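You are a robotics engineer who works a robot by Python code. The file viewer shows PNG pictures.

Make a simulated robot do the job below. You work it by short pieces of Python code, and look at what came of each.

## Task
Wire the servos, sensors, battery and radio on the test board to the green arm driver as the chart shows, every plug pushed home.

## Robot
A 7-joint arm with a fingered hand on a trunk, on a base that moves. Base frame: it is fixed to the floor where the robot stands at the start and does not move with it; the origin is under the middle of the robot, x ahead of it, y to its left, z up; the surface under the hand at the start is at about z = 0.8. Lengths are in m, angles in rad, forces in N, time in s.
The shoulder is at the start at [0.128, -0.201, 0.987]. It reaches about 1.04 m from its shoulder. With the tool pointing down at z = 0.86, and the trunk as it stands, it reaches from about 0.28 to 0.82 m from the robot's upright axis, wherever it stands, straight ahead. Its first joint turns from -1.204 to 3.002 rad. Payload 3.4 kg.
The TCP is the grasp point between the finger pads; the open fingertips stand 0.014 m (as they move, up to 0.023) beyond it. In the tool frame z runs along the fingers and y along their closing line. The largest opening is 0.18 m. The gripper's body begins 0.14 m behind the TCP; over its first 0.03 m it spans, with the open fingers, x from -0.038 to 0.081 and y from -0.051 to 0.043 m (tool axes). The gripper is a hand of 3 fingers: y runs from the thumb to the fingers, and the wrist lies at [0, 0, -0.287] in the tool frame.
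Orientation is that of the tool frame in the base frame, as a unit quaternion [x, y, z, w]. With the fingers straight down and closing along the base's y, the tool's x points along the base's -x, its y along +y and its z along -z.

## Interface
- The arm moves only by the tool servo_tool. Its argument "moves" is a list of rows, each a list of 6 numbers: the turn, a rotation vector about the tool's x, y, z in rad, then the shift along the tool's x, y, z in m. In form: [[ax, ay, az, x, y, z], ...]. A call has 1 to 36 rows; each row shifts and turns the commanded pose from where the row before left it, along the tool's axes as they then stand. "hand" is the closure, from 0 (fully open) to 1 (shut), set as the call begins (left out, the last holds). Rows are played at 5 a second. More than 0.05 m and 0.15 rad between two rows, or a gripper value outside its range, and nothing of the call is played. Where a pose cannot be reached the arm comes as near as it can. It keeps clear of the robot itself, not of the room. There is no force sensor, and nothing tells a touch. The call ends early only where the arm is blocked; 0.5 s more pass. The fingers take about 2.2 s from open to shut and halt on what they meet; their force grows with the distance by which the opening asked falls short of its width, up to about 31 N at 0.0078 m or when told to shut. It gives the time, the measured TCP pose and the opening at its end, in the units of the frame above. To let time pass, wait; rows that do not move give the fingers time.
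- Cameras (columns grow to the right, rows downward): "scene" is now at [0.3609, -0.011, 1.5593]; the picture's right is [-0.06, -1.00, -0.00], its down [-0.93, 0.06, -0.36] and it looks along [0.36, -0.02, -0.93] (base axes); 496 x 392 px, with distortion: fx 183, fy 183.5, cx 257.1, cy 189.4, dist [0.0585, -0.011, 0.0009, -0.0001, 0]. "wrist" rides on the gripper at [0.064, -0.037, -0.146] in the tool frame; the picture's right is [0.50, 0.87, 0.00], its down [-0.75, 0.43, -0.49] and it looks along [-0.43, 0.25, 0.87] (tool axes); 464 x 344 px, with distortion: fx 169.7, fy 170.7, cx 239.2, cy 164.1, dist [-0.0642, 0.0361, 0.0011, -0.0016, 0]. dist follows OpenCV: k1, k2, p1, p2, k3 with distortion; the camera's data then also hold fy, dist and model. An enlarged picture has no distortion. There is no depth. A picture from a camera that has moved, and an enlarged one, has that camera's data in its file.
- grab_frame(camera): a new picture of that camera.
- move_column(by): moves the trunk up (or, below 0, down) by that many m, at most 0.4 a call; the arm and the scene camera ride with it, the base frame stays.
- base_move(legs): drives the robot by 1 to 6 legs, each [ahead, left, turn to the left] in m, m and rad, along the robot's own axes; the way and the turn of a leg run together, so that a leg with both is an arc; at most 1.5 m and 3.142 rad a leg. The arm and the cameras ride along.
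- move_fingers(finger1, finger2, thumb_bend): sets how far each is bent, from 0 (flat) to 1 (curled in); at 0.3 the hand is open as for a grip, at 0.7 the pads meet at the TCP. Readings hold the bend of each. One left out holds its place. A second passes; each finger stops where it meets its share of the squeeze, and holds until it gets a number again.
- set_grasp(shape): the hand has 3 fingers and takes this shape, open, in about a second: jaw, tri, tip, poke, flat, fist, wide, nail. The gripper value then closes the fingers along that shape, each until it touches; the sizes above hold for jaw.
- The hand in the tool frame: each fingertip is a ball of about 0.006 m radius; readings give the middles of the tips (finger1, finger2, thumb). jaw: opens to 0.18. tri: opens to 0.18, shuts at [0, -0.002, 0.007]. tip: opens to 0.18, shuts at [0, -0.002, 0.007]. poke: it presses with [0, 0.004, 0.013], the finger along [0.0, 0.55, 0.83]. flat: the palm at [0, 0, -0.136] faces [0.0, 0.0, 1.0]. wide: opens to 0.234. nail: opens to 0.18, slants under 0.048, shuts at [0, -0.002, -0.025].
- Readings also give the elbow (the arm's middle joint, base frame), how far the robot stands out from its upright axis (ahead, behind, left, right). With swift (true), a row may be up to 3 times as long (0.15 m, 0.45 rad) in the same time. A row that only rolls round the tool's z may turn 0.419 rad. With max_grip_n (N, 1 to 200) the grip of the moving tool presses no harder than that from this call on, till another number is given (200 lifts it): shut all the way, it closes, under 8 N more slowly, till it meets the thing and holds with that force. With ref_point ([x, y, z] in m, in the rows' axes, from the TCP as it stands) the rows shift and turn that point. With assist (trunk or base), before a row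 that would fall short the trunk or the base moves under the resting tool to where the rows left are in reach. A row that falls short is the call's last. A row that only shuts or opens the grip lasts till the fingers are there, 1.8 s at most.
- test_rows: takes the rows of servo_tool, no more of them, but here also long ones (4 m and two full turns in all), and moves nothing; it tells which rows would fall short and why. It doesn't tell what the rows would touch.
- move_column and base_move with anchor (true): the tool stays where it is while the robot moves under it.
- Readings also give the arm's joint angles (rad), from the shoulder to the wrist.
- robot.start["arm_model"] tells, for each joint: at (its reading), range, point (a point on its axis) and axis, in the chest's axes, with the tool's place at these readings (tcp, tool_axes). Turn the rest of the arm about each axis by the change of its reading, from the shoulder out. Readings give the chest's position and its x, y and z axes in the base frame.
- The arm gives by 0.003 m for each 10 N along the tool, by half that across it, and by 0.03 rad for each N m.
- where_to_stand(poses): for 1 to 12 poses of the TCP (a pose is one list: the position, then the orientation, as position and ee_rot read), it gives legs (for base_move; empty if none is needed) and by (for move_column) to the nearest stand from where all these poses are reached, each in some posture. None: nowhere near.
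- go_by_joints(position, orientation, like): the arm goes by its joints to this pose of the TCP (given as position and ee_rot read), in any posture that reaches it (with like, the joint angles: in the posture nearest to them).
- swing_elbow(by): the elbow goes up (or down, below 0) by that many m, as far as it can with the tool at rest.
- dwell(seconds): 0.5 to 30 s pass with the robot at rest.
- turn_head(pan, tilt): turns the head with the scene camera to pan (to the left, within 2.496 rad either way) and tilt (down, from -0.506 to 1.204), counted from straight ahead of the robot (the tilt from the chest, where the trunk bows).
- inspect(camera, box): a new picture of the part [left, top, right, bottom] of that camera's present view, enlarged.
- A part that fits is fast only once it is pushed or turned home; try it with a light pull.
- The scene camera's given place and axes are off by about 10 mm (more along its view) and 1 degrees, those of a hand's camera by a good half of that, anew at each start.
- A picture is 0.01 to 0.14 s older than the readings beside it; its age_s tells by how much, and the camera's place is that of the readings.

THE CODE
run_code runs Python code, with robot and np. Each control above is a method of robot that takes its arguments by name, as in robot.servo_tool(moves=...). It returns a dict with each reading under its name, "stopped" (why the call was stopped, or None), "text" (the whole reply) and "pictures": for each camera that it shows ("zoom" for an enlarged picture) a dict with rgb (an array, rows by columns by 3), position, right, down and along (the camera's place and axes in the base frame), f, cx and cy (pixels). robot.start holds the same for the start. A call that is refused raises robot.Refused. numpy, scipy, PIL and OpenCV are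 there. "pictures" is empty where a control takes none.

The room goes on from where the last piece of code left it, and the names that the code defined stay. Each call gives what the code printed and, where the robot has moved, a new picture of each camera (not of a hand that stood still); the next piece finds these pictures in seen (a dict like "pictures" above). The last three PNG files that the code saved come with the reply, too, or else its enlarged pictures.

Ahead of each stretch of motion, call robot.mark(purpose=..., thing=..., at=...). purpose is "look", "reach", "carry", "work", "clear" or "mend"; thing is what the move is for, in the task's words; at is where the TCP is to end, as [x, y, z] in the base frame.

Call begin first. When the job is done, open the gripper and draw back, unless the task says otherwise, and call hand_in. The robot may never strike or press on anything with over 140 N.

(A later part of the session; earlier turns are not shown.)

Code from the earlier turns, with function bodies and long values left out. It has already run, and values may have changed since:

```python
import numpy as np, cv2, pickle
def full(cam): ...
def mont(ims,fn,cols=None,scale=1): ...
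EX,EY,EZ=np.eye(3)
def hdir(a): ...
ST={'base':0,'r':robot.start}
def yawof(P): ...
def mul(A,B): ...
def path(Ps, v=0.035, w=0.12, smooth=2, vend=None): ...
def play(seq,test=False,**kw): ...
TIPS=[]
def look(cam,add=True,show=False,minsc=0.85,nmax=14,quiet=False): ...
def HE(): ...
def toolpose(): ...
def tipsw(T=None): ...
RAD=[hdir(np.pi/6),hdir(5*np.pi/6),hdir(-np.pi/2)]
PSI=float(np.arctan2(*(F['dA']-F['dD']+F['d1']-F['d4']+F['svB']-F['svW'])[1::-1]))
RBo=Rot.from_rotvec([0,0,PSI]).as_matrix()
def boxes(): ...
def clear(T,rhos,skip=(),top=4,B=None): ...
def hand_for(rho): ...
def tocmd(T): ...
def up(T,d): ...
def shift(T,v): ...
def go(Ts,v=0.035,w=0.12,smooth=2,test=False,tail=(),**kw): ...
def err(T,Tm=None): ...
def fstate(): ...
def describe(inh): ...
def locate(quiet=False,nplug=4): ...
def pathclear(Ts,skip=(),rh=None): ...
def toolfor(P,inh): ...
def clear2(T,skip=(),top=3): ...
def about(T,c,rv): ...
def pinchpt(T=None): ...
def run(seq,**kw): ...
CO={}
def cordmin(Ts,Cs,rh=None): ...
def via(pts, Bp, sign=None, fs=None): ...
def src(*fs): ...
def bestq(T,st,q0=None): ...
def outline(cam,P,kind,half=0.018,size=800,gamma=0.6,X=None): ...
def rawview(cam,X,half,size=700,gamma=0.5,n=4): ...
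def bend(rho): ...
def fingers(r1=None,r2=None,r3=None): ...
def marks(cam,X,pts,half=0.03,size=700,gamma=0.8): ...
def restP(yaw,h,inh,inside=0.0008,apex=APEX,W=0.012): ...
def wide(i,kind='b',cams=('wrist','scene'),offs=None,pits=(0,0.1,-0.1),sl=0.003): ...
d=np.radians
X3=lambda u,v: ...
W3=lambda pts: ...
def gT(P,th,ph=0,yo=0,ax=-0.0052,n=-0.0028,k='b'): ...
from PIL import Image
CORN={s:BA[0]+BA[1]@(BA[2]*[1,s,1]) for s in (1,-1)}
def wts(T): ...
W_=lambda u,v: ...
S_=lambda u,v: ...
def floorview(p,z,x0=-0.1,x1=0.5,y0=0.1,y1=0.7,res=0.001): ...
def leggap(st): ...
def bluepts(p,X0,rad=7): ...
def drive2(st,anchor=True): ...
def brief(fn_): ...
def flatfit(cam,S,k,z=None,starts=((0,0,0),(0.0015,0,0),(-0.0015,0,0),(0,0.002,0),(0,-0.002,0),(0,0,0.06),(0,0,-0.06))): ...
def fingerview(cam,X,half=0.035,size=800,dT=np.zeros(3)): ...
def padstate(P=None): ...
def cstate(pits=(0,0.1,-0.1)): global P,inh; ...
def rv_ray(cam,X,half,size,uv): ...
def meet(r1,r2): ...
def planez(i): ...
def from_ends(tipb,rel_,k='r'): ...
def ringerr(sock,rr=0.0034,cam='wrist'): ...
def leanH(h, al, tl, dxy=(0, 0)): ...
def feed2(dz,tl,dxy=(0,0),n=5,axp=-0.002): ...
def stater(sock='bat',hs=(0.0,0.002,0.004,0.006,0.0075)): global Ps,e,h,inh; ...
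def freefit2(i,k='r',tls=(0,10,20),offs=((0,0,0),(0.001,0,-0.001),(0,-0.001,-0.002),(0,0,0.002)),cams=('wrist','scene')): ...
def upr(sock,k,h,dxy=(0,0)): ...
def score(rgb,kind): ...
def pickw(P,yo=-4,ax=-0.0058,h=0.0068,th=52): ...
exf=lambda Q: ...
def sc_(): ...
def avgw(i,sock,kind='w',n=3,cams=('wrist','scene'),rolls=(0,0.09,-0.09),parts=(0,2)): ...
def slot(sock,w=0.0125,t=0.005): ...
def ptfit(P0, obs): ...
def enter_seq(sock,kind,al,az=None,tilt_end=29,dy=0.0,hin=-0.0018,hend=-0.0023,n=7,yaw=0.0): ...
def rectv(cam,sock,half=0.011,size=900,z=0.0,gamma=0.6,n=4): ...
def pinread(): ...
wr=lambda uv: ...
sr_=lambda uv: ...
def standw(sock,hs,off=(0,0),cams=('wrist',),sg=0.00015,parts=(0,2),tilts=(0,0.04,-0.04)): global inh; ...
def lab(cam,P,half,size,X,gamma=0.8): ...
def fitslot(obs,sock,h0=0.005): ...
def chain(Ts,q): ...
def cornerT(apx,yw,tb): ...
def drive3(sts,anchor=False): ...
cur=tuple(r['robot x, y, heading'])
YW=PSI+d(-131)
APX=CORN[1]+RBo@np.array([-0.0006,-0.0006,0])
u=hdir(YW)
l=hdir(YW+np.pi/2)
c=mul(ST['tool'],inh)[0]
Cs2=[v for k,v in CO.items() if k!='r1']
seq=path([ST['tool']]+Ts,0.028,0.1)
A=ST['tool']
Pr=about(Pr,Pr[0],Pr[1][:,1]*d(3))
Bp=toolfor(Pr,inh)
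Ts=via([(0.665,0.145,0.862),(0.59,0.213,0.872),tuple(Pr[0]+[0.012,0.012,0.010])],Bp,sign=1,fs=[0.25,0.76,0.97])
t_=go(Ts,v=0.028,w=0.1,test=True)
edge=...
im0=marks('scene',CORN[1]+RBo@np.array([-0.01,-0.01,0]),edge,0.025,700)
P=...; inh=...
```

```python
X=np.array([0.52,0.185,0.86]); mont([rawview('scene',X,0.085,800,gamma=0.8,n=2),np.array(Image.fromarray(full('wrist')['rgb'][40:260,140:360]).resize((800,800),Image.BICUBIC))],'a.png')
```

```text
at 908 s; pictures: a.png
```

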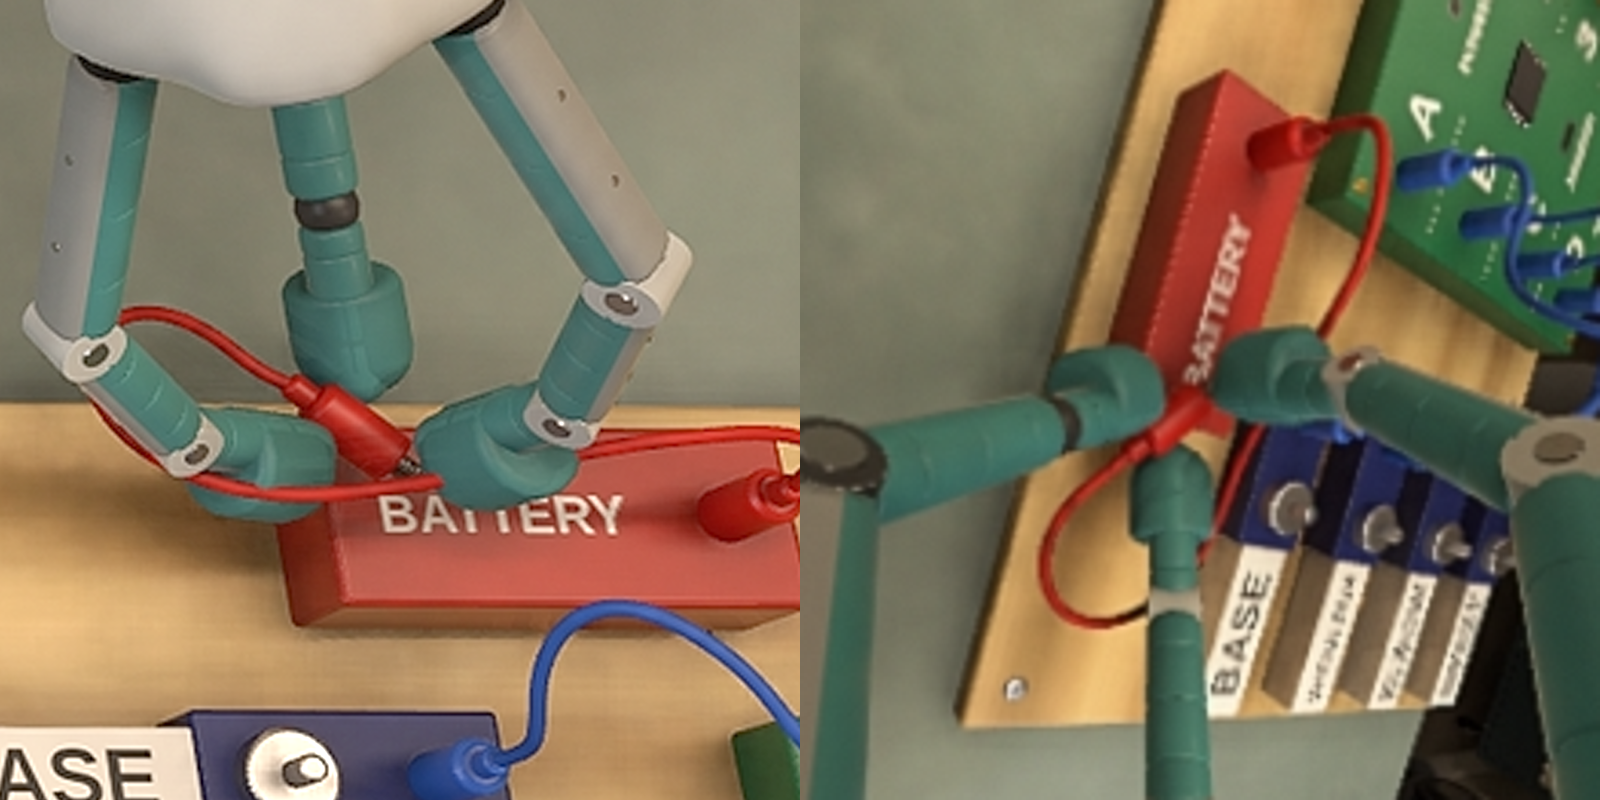

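```python
APX=CORN[1]+RBo@np.array([-0.0013,-0.0024,0]); inh=planez(inh); P=mul(ST['tool'],inh); c=padstate(); axp=float(((c-P[0])@P[1])[0]); cp=P[0]+P[1][:,0]*axp
e_=toolpose()[0]-ST['tool'][0] if False else None
print('tool',ST['tool'][0],'plug yaw',np.degrees(yawof(P)),np.degrees(YW))
D=APX+u*0.0022+EZ*(0.006-0.0008)-cp; print(D*1e3)
A=ST['tool']; Z0=ST['err'][0][2]; seq=[shift(A,D*[0.7,0.7,0.35]),shift(A,D*[1,1,0.65]),shift(A,D*[1,1,0.85]),shift(A,D)]; t_=play([tocmd(T) for T in seq],test=True); print(t_, clear2(seq[-1]))
robot.mark(purpose='work',thing='seat the red plug deeper in the fingers on the battery corner',at=[float(x) for x in A[0]+D])
run(seq,max_grip_n=5); fstate(); cstate((0,0.1,-0.1))
```

```text
pads: inside -1.9 side -2.3 over top [29.4 14.  14.8] f1 inside 16.6 theta to level 55.1
tool [0.5181 0.1949 0.8635] plug yaw -123.22412608634926 -124.52226780570997
[ 0.2277 -5.1557 -9.3862]
every row is in reach [(-0.4, 'battery', 'f2.0'), (2.4, 'battery', 'th.0'), (14.2, 'battery', 'f1.0')]
rows 4 t 909.2 read-cmd mm [-8.3  1.9 -7.7] mrad [-6.  6. -5.] gap 0.0086 bend [0.65, 0.66, 0.68] elbow z 1.1734
t 909.2 bend [0.65, 0.66, 0.68] rho [17.2, 15.0, 10.1] lat [-0.2, 1.8, -1.0] z [6.6 9.  6.8]
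give 0.8
locate 2 ['batT', 'snlB', 'snlS', 'snlE'] rms 0.37 sd [0.2  0.26 0.21] vis-read mm [ 0.6  0.2 -0.3] mrad [2. 1. 0.]
pads: inside 2.3 side -0.6 over top [20.6  4.3  6.9] f1 inside 21.6 theta to level 55.1
[(43, [0.6, -1.4, -1.3], [62]), (42, [0.5, -1.3, -1.2], [62]), (40, [0.6, -1.4, -1.3], [59]), (40, [0.3, -1.1, -0.8], [57]), (38, [0.4, -1.4, -0.9], [53])]
theta 55.2 z in plug [ 0.57  0.07 -0.82] tips in plug mm [[12.5, 4.4, 16.5], [-6.0, -10.3, -0.6], [-7.1, 10.1, 3.0]]
apex in plug [-8.9  0.6 -4.3] pitch -0.0
at 909 s; pictures: scene, wrist, a.png
```

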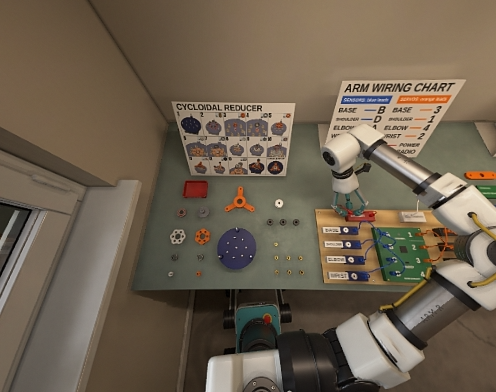

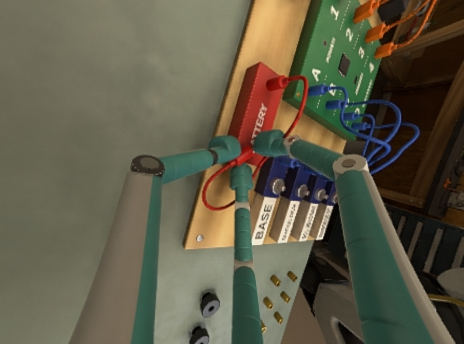

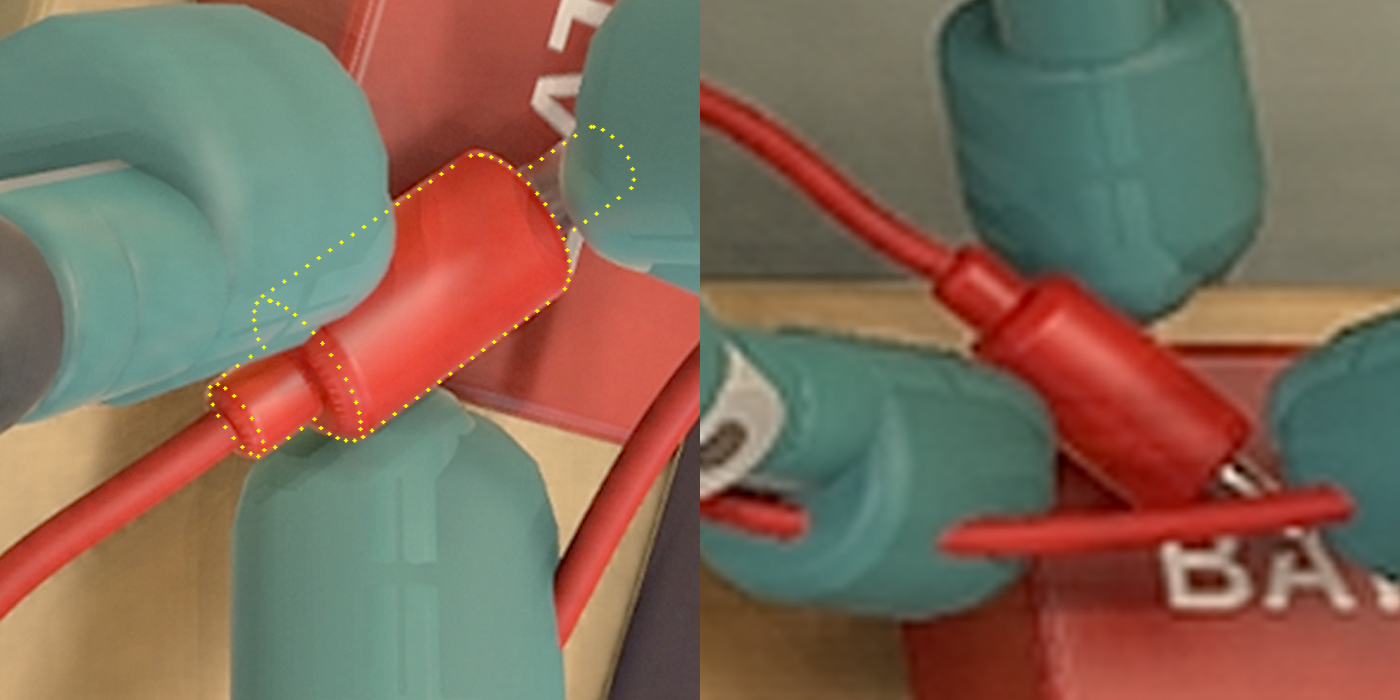

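```python
A=ST['tool']; tp=tipsw(); c=(tp[1]+tp[2])/2
seq=[shift(about(A,c,-u*d(4)*k),(-EZ*0.0028+l*0.0004-u*0.0003)*k) for k in (0.35,0.7,1.0)]; print(clear2(seq[-1]),play([tocmd(T) for T in seq],test=True))
tq=np.array(ST['r']['fingertips'])@seq[-1][1].T+seq[-1][0]-(np.array(ST['r']['fingertips'])@A[1].T+A[0]); print((tq[:,2]*1e3).round(1))
if tq[2,2]<tq[1,2]:
    run(seq); fstate(); cstate((0,0.1,-0.1))
```

```text
[(-1.8, 'battery', 'f2.0'), (0.6, 'battery', 'th.0'), (11.7, 'battery', 'f1.0')] every row is in reach
[-3.1 -2.1 -3.5]
rows 3 t 910.2 read-cmd mm [-7.4  2.3 -6.3] mrad [-9. -2. -6.] gap 0.0079 bend [0.65, 0.66, 0.68] elbow z 1.1673
t 910.2 bend [0.65, 0.66, 0.68] rho [17.2, 15.0, 8.9] lat [-0.2, 1.7, 0.5] z [ 6.6 10.2  6.8]
give 2.2
locate 2 ['snlB', 'snlS', 'snlE'] rms 0.38 sd [0.26 0.43 0.23] vis-read mm [ 0.  -1.  -1.2] mrad [ 2.  0. -1.]
pads: inside 3.6 side 0.7 over top [18.   1.7  5.1] f1 inside 21.8 theta to level 55.3
[(34, [-1.0, 0.0, 4.2], [55]), (34, [-1.1, 0.2, 4.5], [52]), (34, [-1.0, 0.1, 4.2], [57]), (34, [-1.2, 0.2, 4.5], [56]), (33, [-0.4, -0.7, 3.1], [51])]
theta 49.8 z in plug [ 0.65  0.1  -0.76] tips in plug mm [[12.1, 4.6, 13.6], [-3.3, -10.2, -6.2], [-4.9, 9.8, -0.4]]
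apex in plug [-7.3 -0.7 -7.1] pitch -5.4
at 910 s; pictures: scene, wrist, a.png
```

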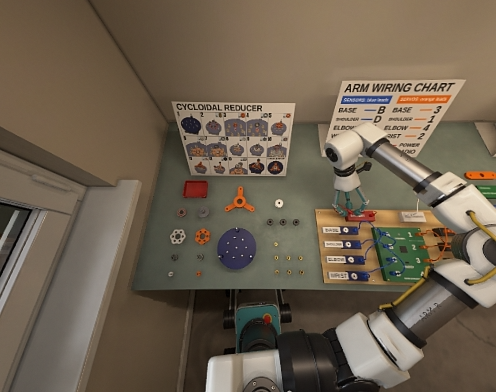

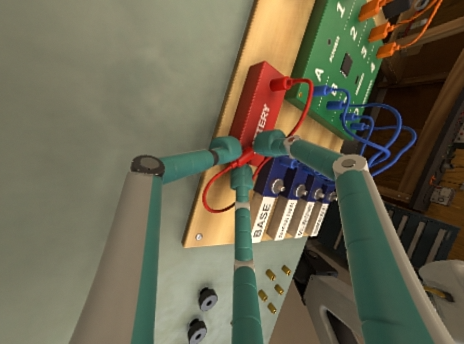

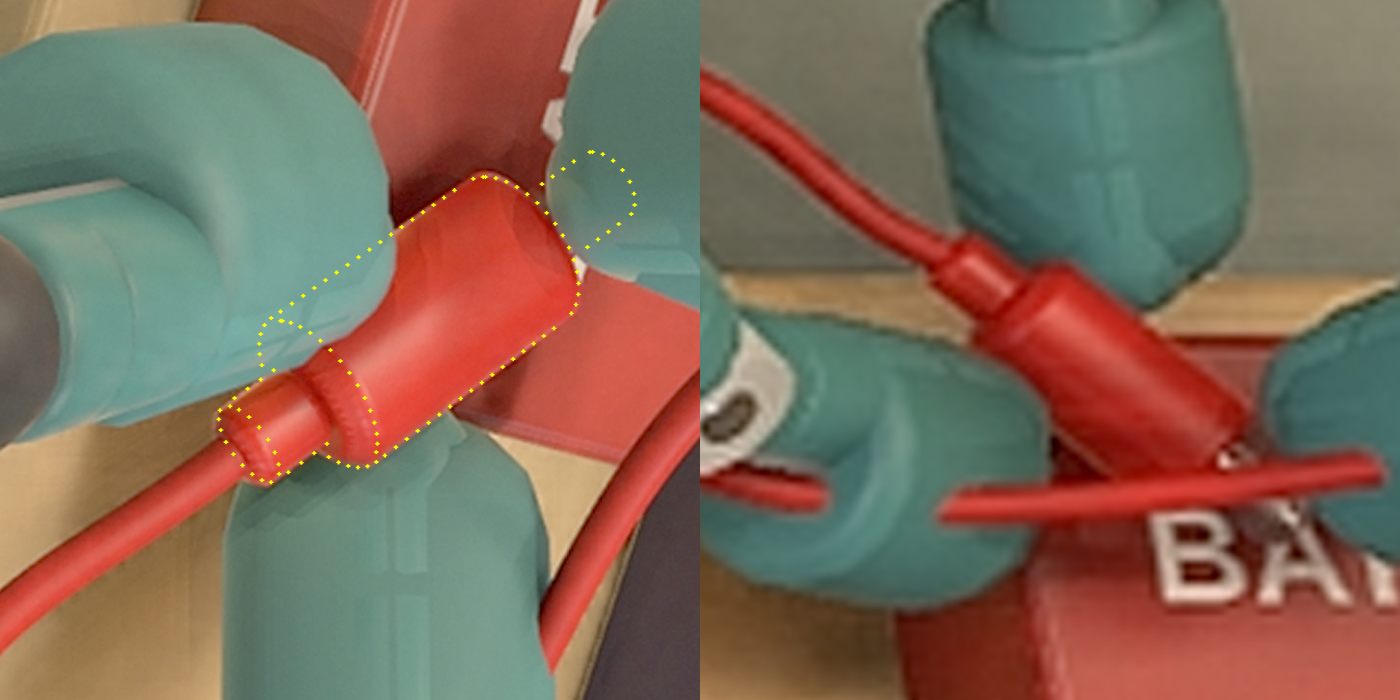

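```python
A=ST['tool']; seq=[shift(A,(-l*0.0026-EZ*0.0005-u*0.0006)*k) for k in (0.5,1.0)]
run(seq); fstate(); padstate(); print('give',round((ST['err'][0][2]-Z0)*1e3,1))
fingers(0.0085,None,None); cstate((0,0.1,-0.1))
```

```text
rows 2 t 911.1 read-cmd mm [-7.1  0.7 -7. ] mrad [-9. -2. -6.] gap 0.0078 bend [0.65, 0.66, 0.68] elbow z 1.1673
t 911.1 bend [0.65, 0.66, 0.68] rho [17.2, 15.0, 8.9] lat [-0.2, 1.7, 0.5] z [ 6.6 10.2  6.8]
pads: inside 3.0 side -1.9 over top [17.5  1.2  4.6] f1 inside 21.2 theta to level 55.3
give 1.5
read-cmd [-7.6  0.8 -7.1] None
t 912.0 bend [0.67, 0.65, 0.68] rho [13.0, 15.0, 8.4] lat [-0.6, 3.5, 0.8] z [ 8.6 10.5  4.4]
give 1.4
locate 2 ['snlB', 'snlS', 'snlE'] rms 0.26 sd [0.25 0.42 0.22] vis-read mm [-0.4  0.3 -0.2] mrad [ 2.  1. -1.]
pads: inside 2.5 side -2.1 over top [13.7  0.2  7.1] f1 inside 19.4 theta to level 55.3
[(30, [-0.0, -1.7, -0.3], [42]), (30, [-0.1, -1.2, 0.8], [44]), (29, [-0.3, -1.1, 0.8], [51]), (29, [0.0, -1.5, -0.0], [47]), (28, [0.9, -2.5, -2.0], [48])]
theta 46.6 z in plug [ 0.69  0.15 -0.71] tips in plug mm [[9.2, 6.8, 10.4], [-3.4, -8.0, -7.5], [-6.7, 10.6, 1.7]]
apex in plug [-7.3  3.5 -6.6] pitch -8.6
at 912 s; pictures: scene, wrist, a.png
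```

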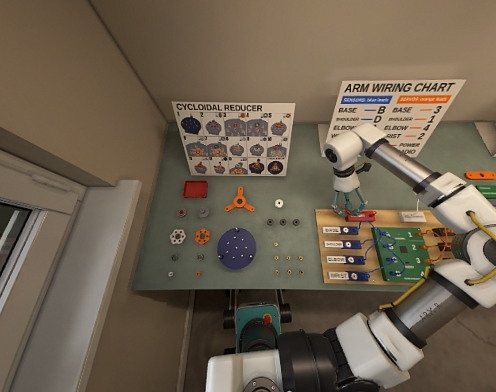

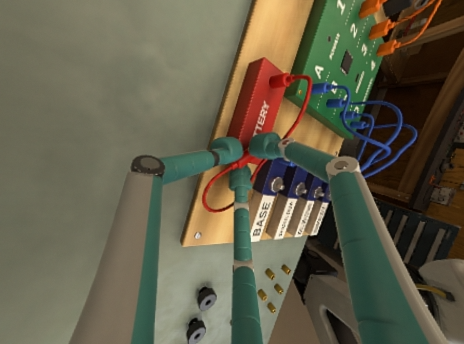

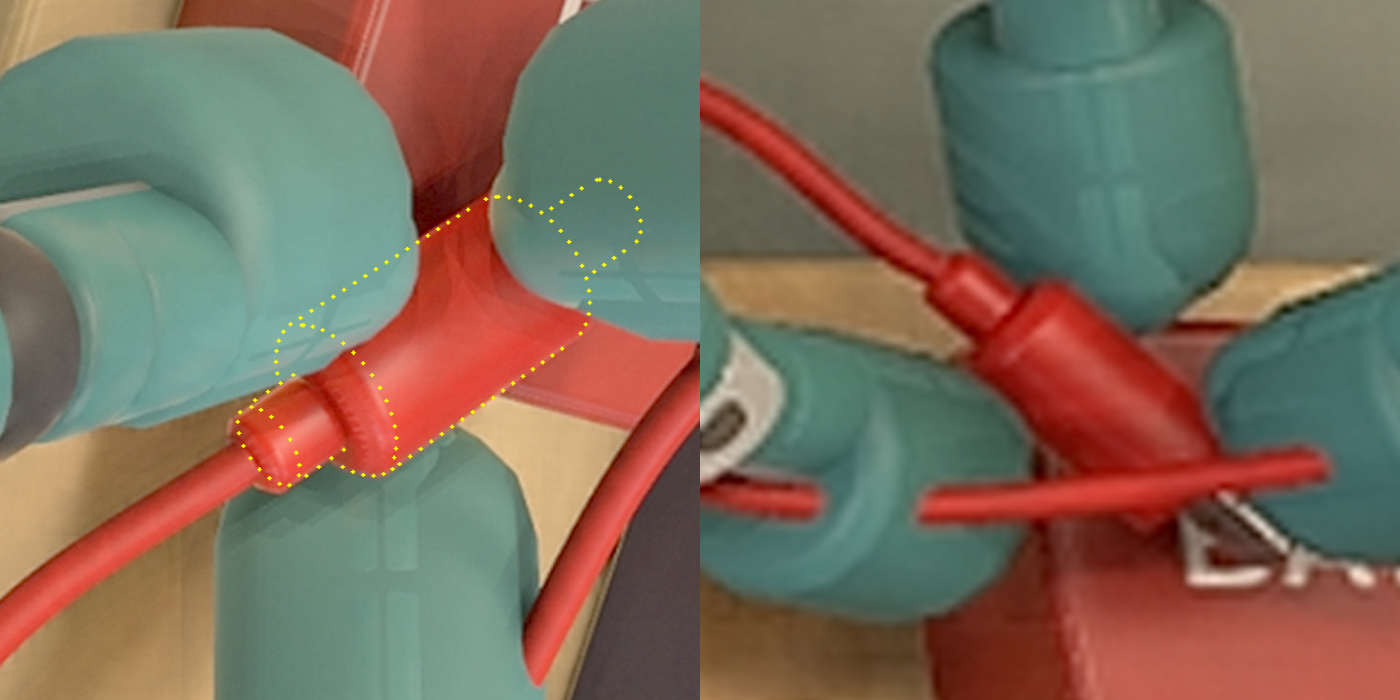

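```python
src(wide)
P0=mul(ST['tool'],inh); X=P0[0]
mont([rawview('wrist',X,0.022,750,gamma=0.9,n=3),rawview('scene',X,0.026,750,gamma=0.9,n=4)],'b.png')
for rr in (None,0.27):
    ST['redred']=rr; i2=freefit2(inh,tls=(0,8),offs=((0,0,0),(0,0,-0.0015),(0.0015,-0.001,0),(0,0,0.0015))); P=mul(ST['tool'],i2)
    q=(tipsw()-P[0])@P[1]; print('angles',np.degrees(np.arctan2(q[:,2],q[:,1])).round(),'apex',((APX-P[0])@P[1]*1e3).round(1),'pitch',np.degrees(np.arcsin(P[1][2,0])).round(1))
ST['redred']=None
```

```text
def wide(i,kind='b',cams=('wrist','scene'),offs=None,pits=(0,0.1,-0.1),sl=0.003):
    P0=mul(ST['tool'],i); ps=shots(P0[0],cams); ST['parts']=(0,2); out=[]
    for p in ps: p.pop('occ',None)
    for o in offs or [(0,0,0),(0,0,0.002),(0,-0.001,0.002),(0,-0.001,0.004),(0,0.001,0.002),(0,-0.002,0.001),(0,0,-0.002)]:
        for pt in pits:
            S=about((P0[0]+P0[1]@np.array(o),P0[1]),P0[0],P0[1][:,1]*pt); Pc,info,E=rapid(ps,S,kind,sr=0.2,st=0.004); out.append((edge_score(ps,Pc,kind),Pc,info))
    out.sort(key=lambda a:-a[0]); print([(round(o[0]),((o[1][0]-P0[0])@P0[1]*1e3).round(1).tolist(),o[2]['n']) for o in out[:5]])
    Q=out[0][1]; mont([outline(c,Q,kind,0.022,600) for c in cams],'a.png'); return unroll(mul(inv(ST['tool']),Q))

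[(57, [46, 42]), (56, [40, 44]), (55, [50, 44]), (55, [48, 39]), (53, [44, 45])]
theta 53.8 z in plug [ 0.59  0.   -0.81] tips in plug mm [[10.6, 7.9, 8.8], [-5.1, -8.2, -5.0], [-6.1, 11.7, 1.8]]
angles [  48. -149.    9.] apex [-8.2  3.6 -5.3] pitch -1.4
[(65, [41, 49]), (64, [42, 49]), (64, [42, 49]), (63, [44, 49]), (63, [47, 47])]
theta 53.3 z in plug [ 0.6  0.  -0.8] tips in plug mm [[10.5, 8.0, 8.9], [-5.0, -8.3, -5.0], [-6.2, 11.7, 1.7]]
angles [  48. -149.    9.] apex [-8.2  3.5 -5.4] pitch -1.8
at 912 s; pictures: b.png, a.png
```

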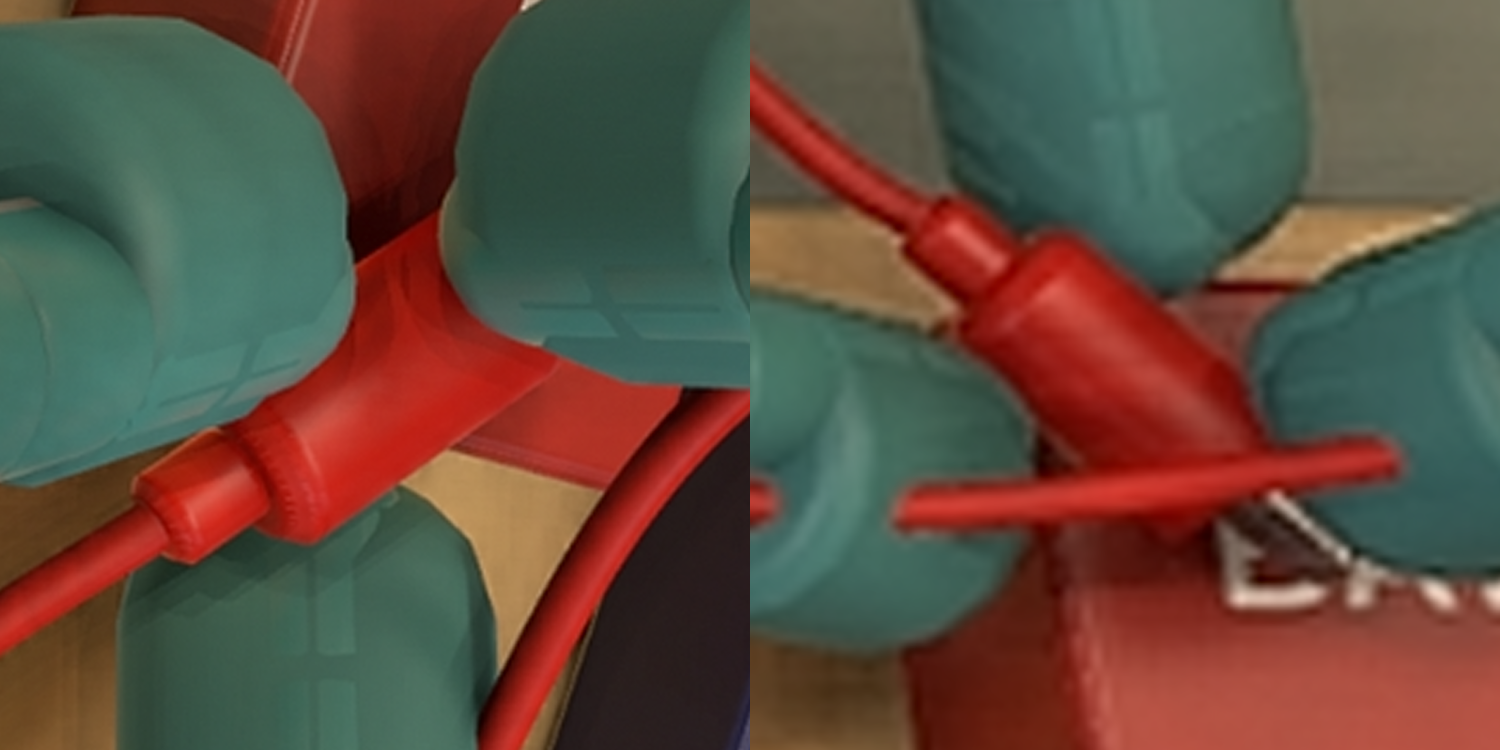

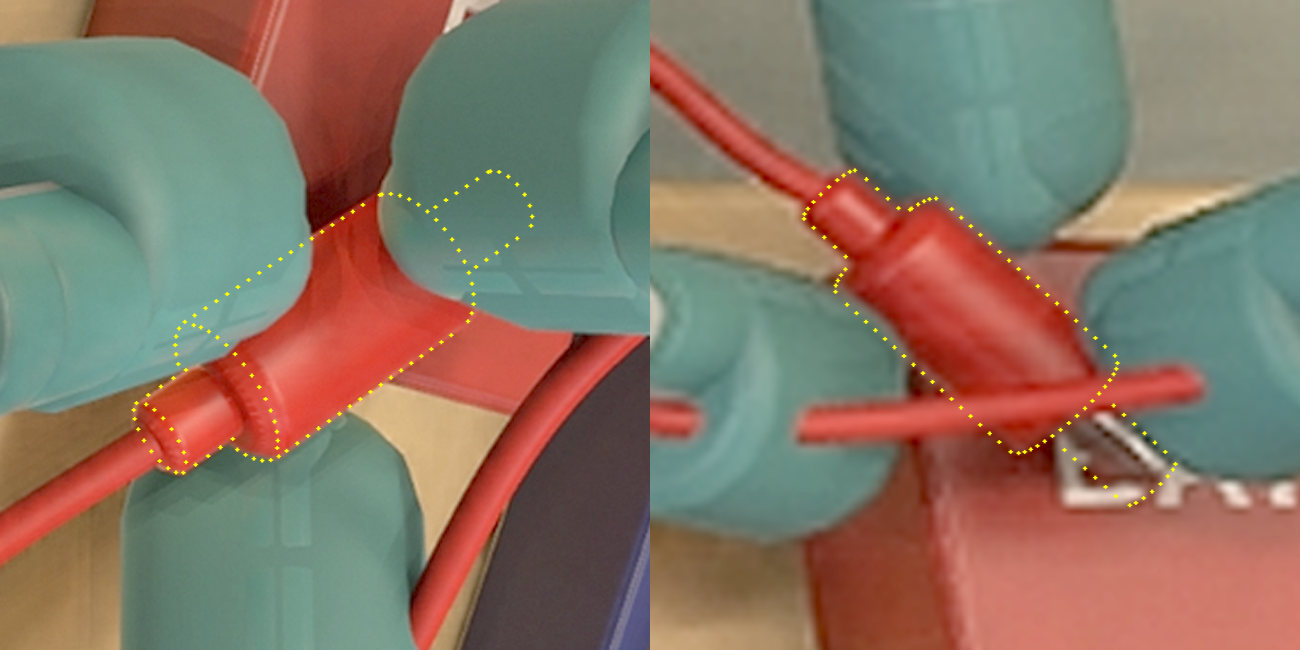

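```python
print(len(TIPS))
for k,t in list(enumerate(TIPS))[-78:]:
    tp=np.array(t[1]); print(k,t[0],'rho',[round(float(tp[i]@RAD[i])*1e3,1) for i in range(3)],'lat',[round(float(tp[i]@np.cross(EZ,RAD[i]))*1e3,1) for i in range(3)],'z',(tp[:,2]*1e3).round(1),t[2],t[3])
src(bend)
```

```text
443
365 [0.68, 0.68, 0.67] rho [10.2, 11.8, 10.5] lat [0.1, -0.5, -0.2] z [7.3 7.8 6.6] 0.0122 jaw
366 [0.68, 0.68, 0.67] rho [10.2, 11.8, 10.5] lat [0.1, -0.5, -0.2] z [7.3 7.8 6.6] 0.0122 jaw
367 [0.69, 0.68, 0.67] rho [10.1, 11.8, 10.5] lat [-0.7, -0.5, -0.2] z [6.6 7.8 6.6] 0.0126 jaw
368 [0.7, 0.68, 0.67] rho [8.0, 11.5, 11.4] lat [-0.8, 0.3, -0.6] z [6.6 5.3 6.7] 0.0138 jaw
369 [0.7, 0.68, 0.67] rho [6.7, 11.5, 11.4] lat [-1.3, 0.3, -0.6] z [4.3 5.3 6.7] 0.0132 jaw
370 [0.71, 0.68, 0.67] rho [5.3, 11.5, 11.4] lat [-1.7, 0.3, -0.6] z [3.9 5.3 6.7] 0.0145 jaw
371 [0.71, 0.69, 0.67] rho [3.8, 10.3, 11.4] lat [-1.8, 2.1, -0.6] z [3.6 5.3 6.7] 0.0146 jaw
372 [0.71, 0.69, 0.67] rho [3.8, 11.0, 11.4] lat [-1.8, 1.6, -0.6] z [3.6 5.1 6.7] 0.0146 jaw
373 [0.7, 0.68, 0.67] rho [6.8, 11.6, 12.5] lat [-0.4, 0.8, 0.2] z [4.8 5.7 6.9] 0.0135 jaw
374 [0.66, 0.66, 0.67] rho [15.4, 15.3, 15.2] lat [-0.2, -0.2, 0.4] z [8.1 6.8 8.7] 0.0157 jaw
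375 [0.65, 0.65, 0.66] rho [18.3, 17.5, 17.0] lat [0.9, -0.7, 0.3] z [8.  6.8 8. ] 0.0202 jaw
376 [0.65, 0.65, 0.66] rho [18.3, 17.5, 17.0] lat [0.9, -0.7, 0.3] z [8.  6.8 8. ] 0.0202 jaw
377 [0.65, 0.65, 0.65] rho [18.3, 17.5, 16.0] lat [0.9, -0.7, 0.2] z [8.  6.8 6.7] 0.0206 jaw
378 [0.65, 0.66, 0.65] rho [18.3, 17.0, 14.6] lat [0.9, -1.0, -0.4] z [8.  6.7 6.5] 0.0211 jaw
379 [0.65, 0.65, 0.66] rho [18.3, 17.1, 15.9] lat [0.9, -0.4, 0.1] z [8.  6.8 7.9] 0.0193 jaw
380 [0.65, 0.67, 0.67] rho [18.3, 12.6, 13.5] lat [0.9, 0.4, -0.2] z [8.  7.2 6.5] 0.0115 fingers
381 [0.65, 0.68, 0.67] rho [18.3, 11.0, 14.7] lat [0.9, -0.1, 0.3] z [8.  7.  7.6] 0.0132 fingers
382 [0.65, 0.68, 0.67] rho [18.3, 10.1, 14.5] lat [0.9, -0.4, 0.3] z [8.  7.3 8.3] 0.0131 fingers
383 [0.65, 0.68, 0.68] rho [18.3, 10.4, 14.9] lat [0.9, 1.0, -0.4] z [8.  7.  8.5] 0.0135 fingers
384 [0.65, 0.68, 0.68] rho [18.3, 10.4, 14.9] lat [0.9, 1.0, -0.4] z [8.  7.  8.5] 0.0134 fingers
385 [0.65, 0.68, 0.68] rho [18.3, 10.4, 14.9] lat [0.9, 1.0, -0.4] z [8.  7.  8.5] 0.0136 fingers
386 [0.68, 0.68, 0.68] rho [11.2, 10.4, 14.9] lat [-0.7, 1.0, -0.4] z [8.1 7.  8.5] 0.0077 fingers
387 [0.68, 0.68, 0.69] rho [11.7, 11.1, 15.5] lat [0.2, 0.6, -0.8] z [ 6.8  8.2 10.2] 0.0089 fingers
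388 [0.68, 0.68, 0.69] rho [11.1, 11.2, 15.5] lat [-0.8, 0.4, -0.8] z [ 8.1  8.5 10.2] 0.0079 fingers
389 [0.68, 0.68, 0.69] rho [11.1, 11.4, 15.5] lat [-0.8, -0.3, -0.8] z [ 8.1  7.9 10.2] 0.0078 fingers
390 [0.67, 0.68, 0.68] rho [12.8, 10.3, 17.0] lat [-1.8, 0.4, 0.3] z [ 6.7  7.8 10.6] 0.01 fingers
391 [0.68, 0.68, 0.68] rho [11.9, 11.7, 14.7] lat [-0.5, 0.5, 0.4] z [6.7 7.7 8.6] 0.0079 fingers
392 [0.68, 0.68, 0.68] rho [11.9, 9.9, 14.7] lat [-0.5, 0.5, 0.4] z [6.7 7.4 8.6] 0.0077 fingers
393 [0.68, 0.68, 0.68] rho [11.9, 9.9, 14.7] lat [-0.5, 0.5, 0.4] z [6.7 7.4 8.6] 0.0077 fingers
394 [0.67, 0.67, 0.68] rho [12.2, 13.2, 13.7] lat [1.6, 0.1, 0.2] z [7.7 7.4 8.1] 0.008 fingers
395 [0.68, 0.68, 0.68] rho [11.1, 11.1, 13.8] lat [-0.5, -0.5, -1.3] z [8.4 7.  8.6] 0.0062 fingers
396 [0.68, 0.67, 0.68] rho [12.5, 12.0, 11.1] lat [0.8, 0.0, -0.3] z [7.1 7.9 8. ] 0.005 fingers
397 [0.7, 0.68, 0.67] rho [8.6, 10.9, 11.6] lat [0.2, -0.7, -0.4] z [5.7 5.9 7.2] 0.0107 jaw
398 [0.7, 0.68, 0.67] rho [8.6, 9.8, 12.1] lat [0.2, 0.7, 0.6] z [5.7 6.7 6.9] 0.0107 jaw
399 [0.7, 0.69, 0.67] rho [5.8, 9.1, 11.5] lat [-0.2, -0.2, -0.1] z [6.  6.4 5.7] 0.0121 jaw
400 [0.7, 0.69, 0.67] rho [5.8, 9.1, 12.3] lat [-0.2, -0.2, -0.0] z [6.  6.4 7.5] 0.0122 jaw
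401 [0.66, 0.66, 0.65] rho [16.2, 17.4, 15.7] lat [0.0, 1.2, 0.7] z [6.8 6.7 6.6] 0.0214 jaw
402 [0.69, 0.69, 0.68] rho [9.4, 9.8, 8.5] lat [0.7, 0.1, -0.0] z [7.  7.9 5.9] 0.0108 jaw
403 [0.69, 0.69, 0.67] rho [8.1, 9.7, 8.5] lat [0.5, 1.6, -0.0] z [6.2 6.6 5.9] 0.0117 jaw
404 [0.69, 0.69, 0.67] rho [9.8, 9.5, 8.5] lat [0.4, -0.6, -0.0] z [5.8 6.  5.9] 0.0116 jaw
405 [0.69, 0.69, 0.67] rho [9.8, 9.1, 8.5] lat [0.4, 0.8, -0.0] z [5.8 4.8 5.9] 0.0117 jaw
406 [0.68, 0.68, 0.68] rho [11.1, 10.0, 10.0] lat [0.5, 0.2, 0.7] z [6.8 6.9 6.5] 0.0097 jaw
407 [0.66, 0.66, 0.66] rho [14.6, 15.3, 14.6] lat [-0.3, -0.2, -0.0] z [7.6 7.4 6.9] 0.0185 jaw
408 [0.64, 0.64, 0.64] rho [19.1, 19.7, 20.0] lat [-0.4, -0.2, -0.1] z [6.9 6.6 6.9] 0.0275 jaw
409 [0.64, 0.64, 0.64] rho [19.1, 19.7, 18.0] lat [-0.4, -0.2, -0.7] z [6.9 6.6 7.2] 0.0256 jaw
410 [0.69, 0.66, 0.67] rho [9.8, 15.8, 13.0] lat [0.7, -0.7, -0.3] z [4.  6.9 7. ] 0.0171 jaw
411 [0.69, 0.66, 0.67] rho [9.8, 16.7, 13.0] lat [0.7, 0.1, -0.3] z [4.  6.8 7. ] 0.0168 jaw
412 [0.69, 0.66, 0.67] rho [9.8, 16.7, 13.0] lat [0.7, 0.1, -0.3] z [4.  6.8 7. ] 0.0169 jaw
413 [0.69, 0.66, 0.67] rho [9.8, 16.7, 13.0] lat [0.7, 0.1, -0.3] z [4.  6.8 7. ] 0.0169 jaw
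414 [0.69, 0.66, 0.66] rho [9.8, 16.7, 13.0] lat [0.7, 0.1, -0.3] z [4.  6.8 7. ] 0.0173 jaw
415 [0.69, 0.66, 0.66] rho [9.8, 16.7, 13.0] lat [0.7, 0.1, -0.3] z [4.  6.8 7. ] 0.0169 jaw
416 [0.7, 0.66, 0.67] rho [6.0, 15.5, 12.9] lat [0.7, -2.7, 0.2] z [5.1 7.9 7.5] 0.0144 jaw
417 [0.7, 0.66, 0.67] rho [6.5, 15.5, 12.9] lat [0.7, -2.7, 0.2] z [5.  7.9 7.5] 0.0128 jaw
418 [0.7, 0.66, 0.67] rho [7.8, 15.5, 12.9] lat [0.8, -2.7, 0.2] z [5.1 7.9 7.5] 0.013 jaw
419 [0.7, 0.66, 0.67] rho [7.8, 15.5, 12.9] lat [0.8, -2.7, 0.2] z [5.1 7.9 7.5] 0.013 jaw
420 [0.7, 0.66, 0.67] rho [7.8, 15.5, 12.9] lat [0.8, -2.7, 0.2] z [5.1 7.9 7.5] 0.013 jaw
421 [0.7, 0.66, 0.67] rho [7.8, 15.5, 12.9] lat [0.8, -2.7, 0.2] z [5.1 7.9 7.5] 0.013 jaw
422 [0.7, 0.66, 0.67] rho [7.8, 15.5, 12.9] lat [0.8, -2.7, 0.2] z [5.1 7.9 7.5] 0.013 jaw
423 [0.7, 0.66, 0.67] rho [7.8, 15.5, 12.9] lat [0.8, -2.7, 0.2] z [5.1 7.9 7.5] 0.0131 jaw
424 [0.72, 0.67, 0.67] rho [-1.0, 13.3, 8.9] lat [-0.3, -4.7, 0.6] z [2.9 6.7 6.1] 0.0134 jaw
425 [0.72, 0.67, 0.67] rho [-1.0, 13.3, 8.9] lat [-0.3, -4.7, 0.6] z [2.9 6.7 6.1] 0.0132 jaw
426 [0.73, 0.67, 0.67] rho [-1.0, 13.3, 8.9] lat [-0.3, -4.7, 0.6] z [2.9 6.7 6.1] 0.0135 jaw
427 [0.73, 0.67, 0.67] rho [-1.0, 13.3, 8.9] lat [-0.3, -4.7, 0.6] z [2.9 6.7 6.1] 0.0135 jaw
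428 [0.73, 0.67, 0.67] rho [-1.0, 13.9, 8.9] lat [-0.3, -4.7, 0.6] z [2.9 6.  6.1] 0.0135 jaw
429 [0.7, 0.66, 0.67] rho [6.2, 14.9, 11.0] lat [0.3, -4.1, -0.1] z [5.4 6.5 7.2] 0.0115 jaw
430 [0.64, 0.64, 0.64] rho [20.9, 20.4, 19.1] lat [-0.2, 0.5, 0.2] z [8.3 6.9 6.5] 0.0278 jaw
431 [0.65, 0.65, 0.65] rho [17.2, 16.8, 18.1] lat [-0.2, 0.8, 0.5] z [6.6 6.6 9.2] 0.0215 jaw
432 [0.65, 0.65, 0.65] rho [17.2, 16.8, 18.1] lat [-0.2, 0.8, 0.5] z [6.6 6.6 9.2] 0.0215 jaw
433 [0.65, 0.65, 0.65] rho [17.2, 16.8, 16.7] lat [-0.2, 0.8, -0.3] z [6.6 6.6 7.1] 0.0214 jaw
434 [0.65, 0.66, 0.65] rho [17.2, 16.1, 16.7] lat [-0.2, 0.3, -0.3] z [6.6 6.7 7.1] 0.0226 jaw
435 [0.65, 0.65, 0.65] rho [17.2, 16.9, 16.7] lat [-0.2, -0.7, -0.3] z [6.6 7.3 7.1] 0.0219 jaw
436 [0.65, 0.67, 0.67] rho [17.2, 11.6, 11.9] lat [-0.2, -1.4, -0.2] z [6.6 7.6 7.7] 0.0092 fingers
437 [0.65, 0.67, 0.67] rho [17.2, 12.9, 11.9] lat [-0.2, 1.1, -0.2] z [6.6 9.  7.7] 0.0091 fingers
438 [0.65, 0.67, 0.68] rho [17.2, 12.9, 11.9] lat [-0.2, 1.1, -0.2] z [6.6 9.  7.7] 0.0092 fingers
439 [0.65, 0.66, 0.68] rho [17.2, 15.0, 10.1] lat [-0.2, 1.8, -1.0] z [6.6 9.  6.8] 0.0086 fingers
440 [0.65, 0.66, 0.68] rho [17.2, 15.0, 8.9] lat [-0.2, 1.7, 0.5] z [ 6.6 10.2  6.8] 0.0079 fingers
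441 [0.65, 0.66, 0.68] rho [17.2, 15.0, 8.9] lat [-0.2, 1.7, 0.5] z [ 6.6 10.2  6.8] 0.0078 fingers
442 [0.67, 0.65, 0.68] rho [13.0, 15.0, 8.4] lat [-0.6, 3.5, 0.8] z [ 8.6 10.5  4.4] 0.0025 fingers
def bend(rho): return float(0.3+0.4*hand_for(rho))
at 912 s; pictures: none, as the robot has not moved
```

```python
inh=i2; A=ST['tool']; print(clear2(A)); Tt=toolpose() if False else None
Pn=mul(A,inh); print('plug yaw',np.degrees(yawof(Pn)),'hand az',np.degrees(np.arctan2(A[1][1,2],A[1][0,2])),'u',np.degrees(YW))
B_=np.stack([u,l,EZ],1)
print('tips now',((tipsw()-APX)@B_*1e3).round(1).tolist(),'plug',((Pn[0]-APX)@B_*1e3).round(1))
for du,dl in ((0,0),(-0.001,0),(-0.002,0),(-0.001,-0.001),(-0.001,0.001)):
    T=shift(A,u*du+l*dl); tp=np.array([RAD[i]*0.012+[0,0,0.007] for i in range(3)])@T[1].T+T[0]
    print(du,dl,((tp-APX)@B_*1e3).round(1).tolist(),clear(T,[0.012]*3,top=3))
print(boxes()['battery'])
```

```text
[(-2.3, 'battery', 'f2.0'), (1.4, 'battery', 'th.0'), (8.0, 'battery', 'f1.0')]
plug yaw -129.85750997327483 hand az -129.50840108098708 u -124.52226780570997
tips now [[19.4, 2.6, 13.7], [2.1, -12.0, 0.2], [3.0, 7.9, 7.1]] plug [ 8.  -4.3  5.1]
0 0 [[17.7, 2.0, 14.5], [3.7, -10.5, 5.5], [2.3, 10.1, 3.3]] [(-0.0, 'battery', 'f2.0'), (25.9, 'board', 'th.0'), (35.9, 'table', 'th.0')]
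-0.001 0 [[16.7, 2.0, 14.5], [2.7, -10.5, 5.5], [1.3, 10.1, 3.3]] [(0.2, 'battery', 'f2.0'), (25.9, 'board', 'th.0'), (35.9, 'table', 'th.0')]
-0.002 0 [[15.7, 2.0, 14.5], [1.7, -10.5, 5.5], [0.3, 10.1, 3.3]] [(0.6, 'battery', 'f2.0'), (25.9, 'board', 'th.0'), (35.9, 'table', 'th.0')]
-0.001 -0.001 [[16.7, 1.0, 14.5], [2.7, -11.5, 5.5], [1.3, 9.1, 3.3]] [(-0.0, 'battery', 'th.0'), (25.9, 'board', 'th.0'), (35.9, 'table', 'th.0')]
-0.001 0.001 [[16.7, 3.0, 14.5], [2.7, -9.5, 5.5], [1.3, 11.1, 3.3]] [(-0.0, 'battery', 'f2.0'), (25.9, 'board', 'th.0'), (35.9, 'table', 'th.0')]
(array([0.5057, 0.1416, 0.8192]), array([[ 0.9936, -0.1128,  0.    ],
       [ 0.1128,  0.9936,  0.    ],
       [ 0.    ,  0.    ,  1.    ]]), array([0.02  , 0.052 , 0.0192]))
at 912 s; pictures: none, as the robot has not moved
```

```python
A=ST['tool']; c=pinchpt(A); T1=shift(about(A,c,u*d(2)),-u*0.0003); T2=shift(about(A,c,u*d(4)),-u*0.0006)
run([T1,T2],hand=hand_for(0.0118),max_grip_n=6); fstate(); print('give',round((ST['err'][0][2]-Z0)*1e3,1)); locate(); look('scene',add=False,quiet=True); padstate()
def cfit(tls=(0,8),offs=((0,0,0),(0,0,-0.0015),(0.0015,-0.001,0),(0.003,-0.002,0),(0,0,0.0015))):
    ST['redred']=0.27; i2=freefit2(inh,tls=tls,offs=offs); ST['redred']=None; P=mul(ST['tool'],i2)
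    q=(tipsw()-P[0])@P[1]; print('angles',np.degrees(np.arctan2(q[:,2],q[:,1])).round(),'apex',((APX-P[0])@P[1]*1e3).round(1),'pitch',np.degrees(np.arcsin(P[1][2,0])).round(1),'yaw',np.degrees(yawof(P)).round(1)); return i2
i2=cfit()
```

```text
rows 2 t 913.2 read-cmd mm [-8.2  1.3 -7.1] mrad [-6.  4. -5.] gap 0.0133 bend [0.67, 0.67, 0.67] elbow z 1.1725
t 913.2 bend [0.67, 0.67, 0.67] rho [13.9, 12.3, 13.6] lat [-0.1, -1.3, -0.3] z [7.  5.9 7.6]
give 1.4
locate 2 ['batT', 'snlB', 'snlS', 'snlE'] rms 0.32 sd [0.19 0.25 0.2 ] vis-read mm [-0.7  0.2 -1.2] mrad [ 3.  1. -2.]
pads: inside 2.3 side -1.1 over top [14.8  5.5  1.9] f1 inside 18.8 theta to level 55.3
[(60, [58, 46]), (58, [50, 48]), (55, [59, 46]), (55, [44, 50]), (53, [45, 45])]
theta 53.7 z in plug [ 0.59  0.   -0.81] tips in plug mm [[8.6, 8.1, 6.6], [-2.2, -10.1, 0.0], [-10.3, 10.0, -8.0]]
angles [ 39. 180. -39.] apex [-8.6 -0.4 -7.9] pitch -3.1 yaw -140.0
at 914 s; pictures: scene, wrist, a.png
```

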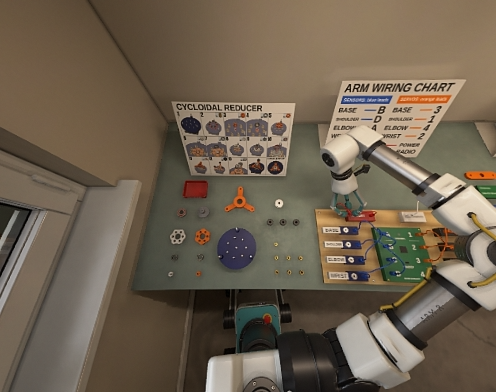

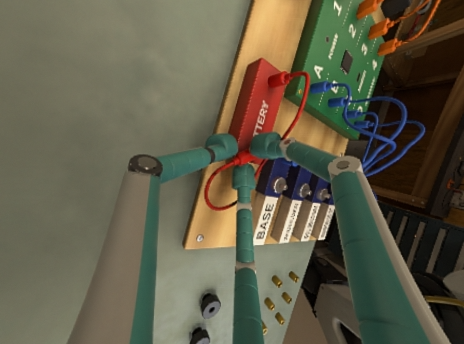

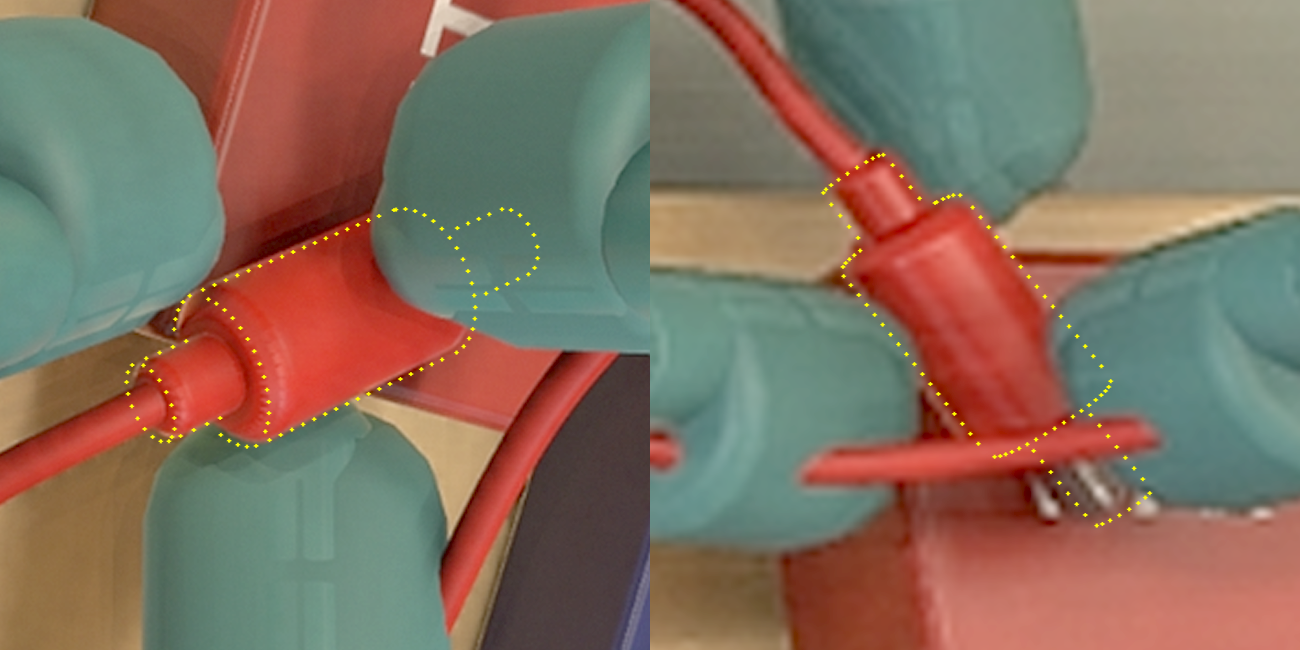

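```python
X=mul(ST['tool'],i2)[0]
mont([rawview('wrist',X,0.024,750,gamma=1.0,n=3),rawview('scene',X,0.028,750,gamma=0.9,n=5)],'b.png'); print(clear2(ST['tool']),((tipsw()-APX)@B_*1e3).round(1).tolist())
```

```text
[(0.1, 'battery', 'f2.0'), (0.2, 'battery', 'th.0'), (9.0, 'battery', 'f1.0')] [[18.8, 0.5, 14.8], [3.5, -12.4, 5.5], [1.2, 10.3, 1.9]]
at 914 s; pictures: b.png
```

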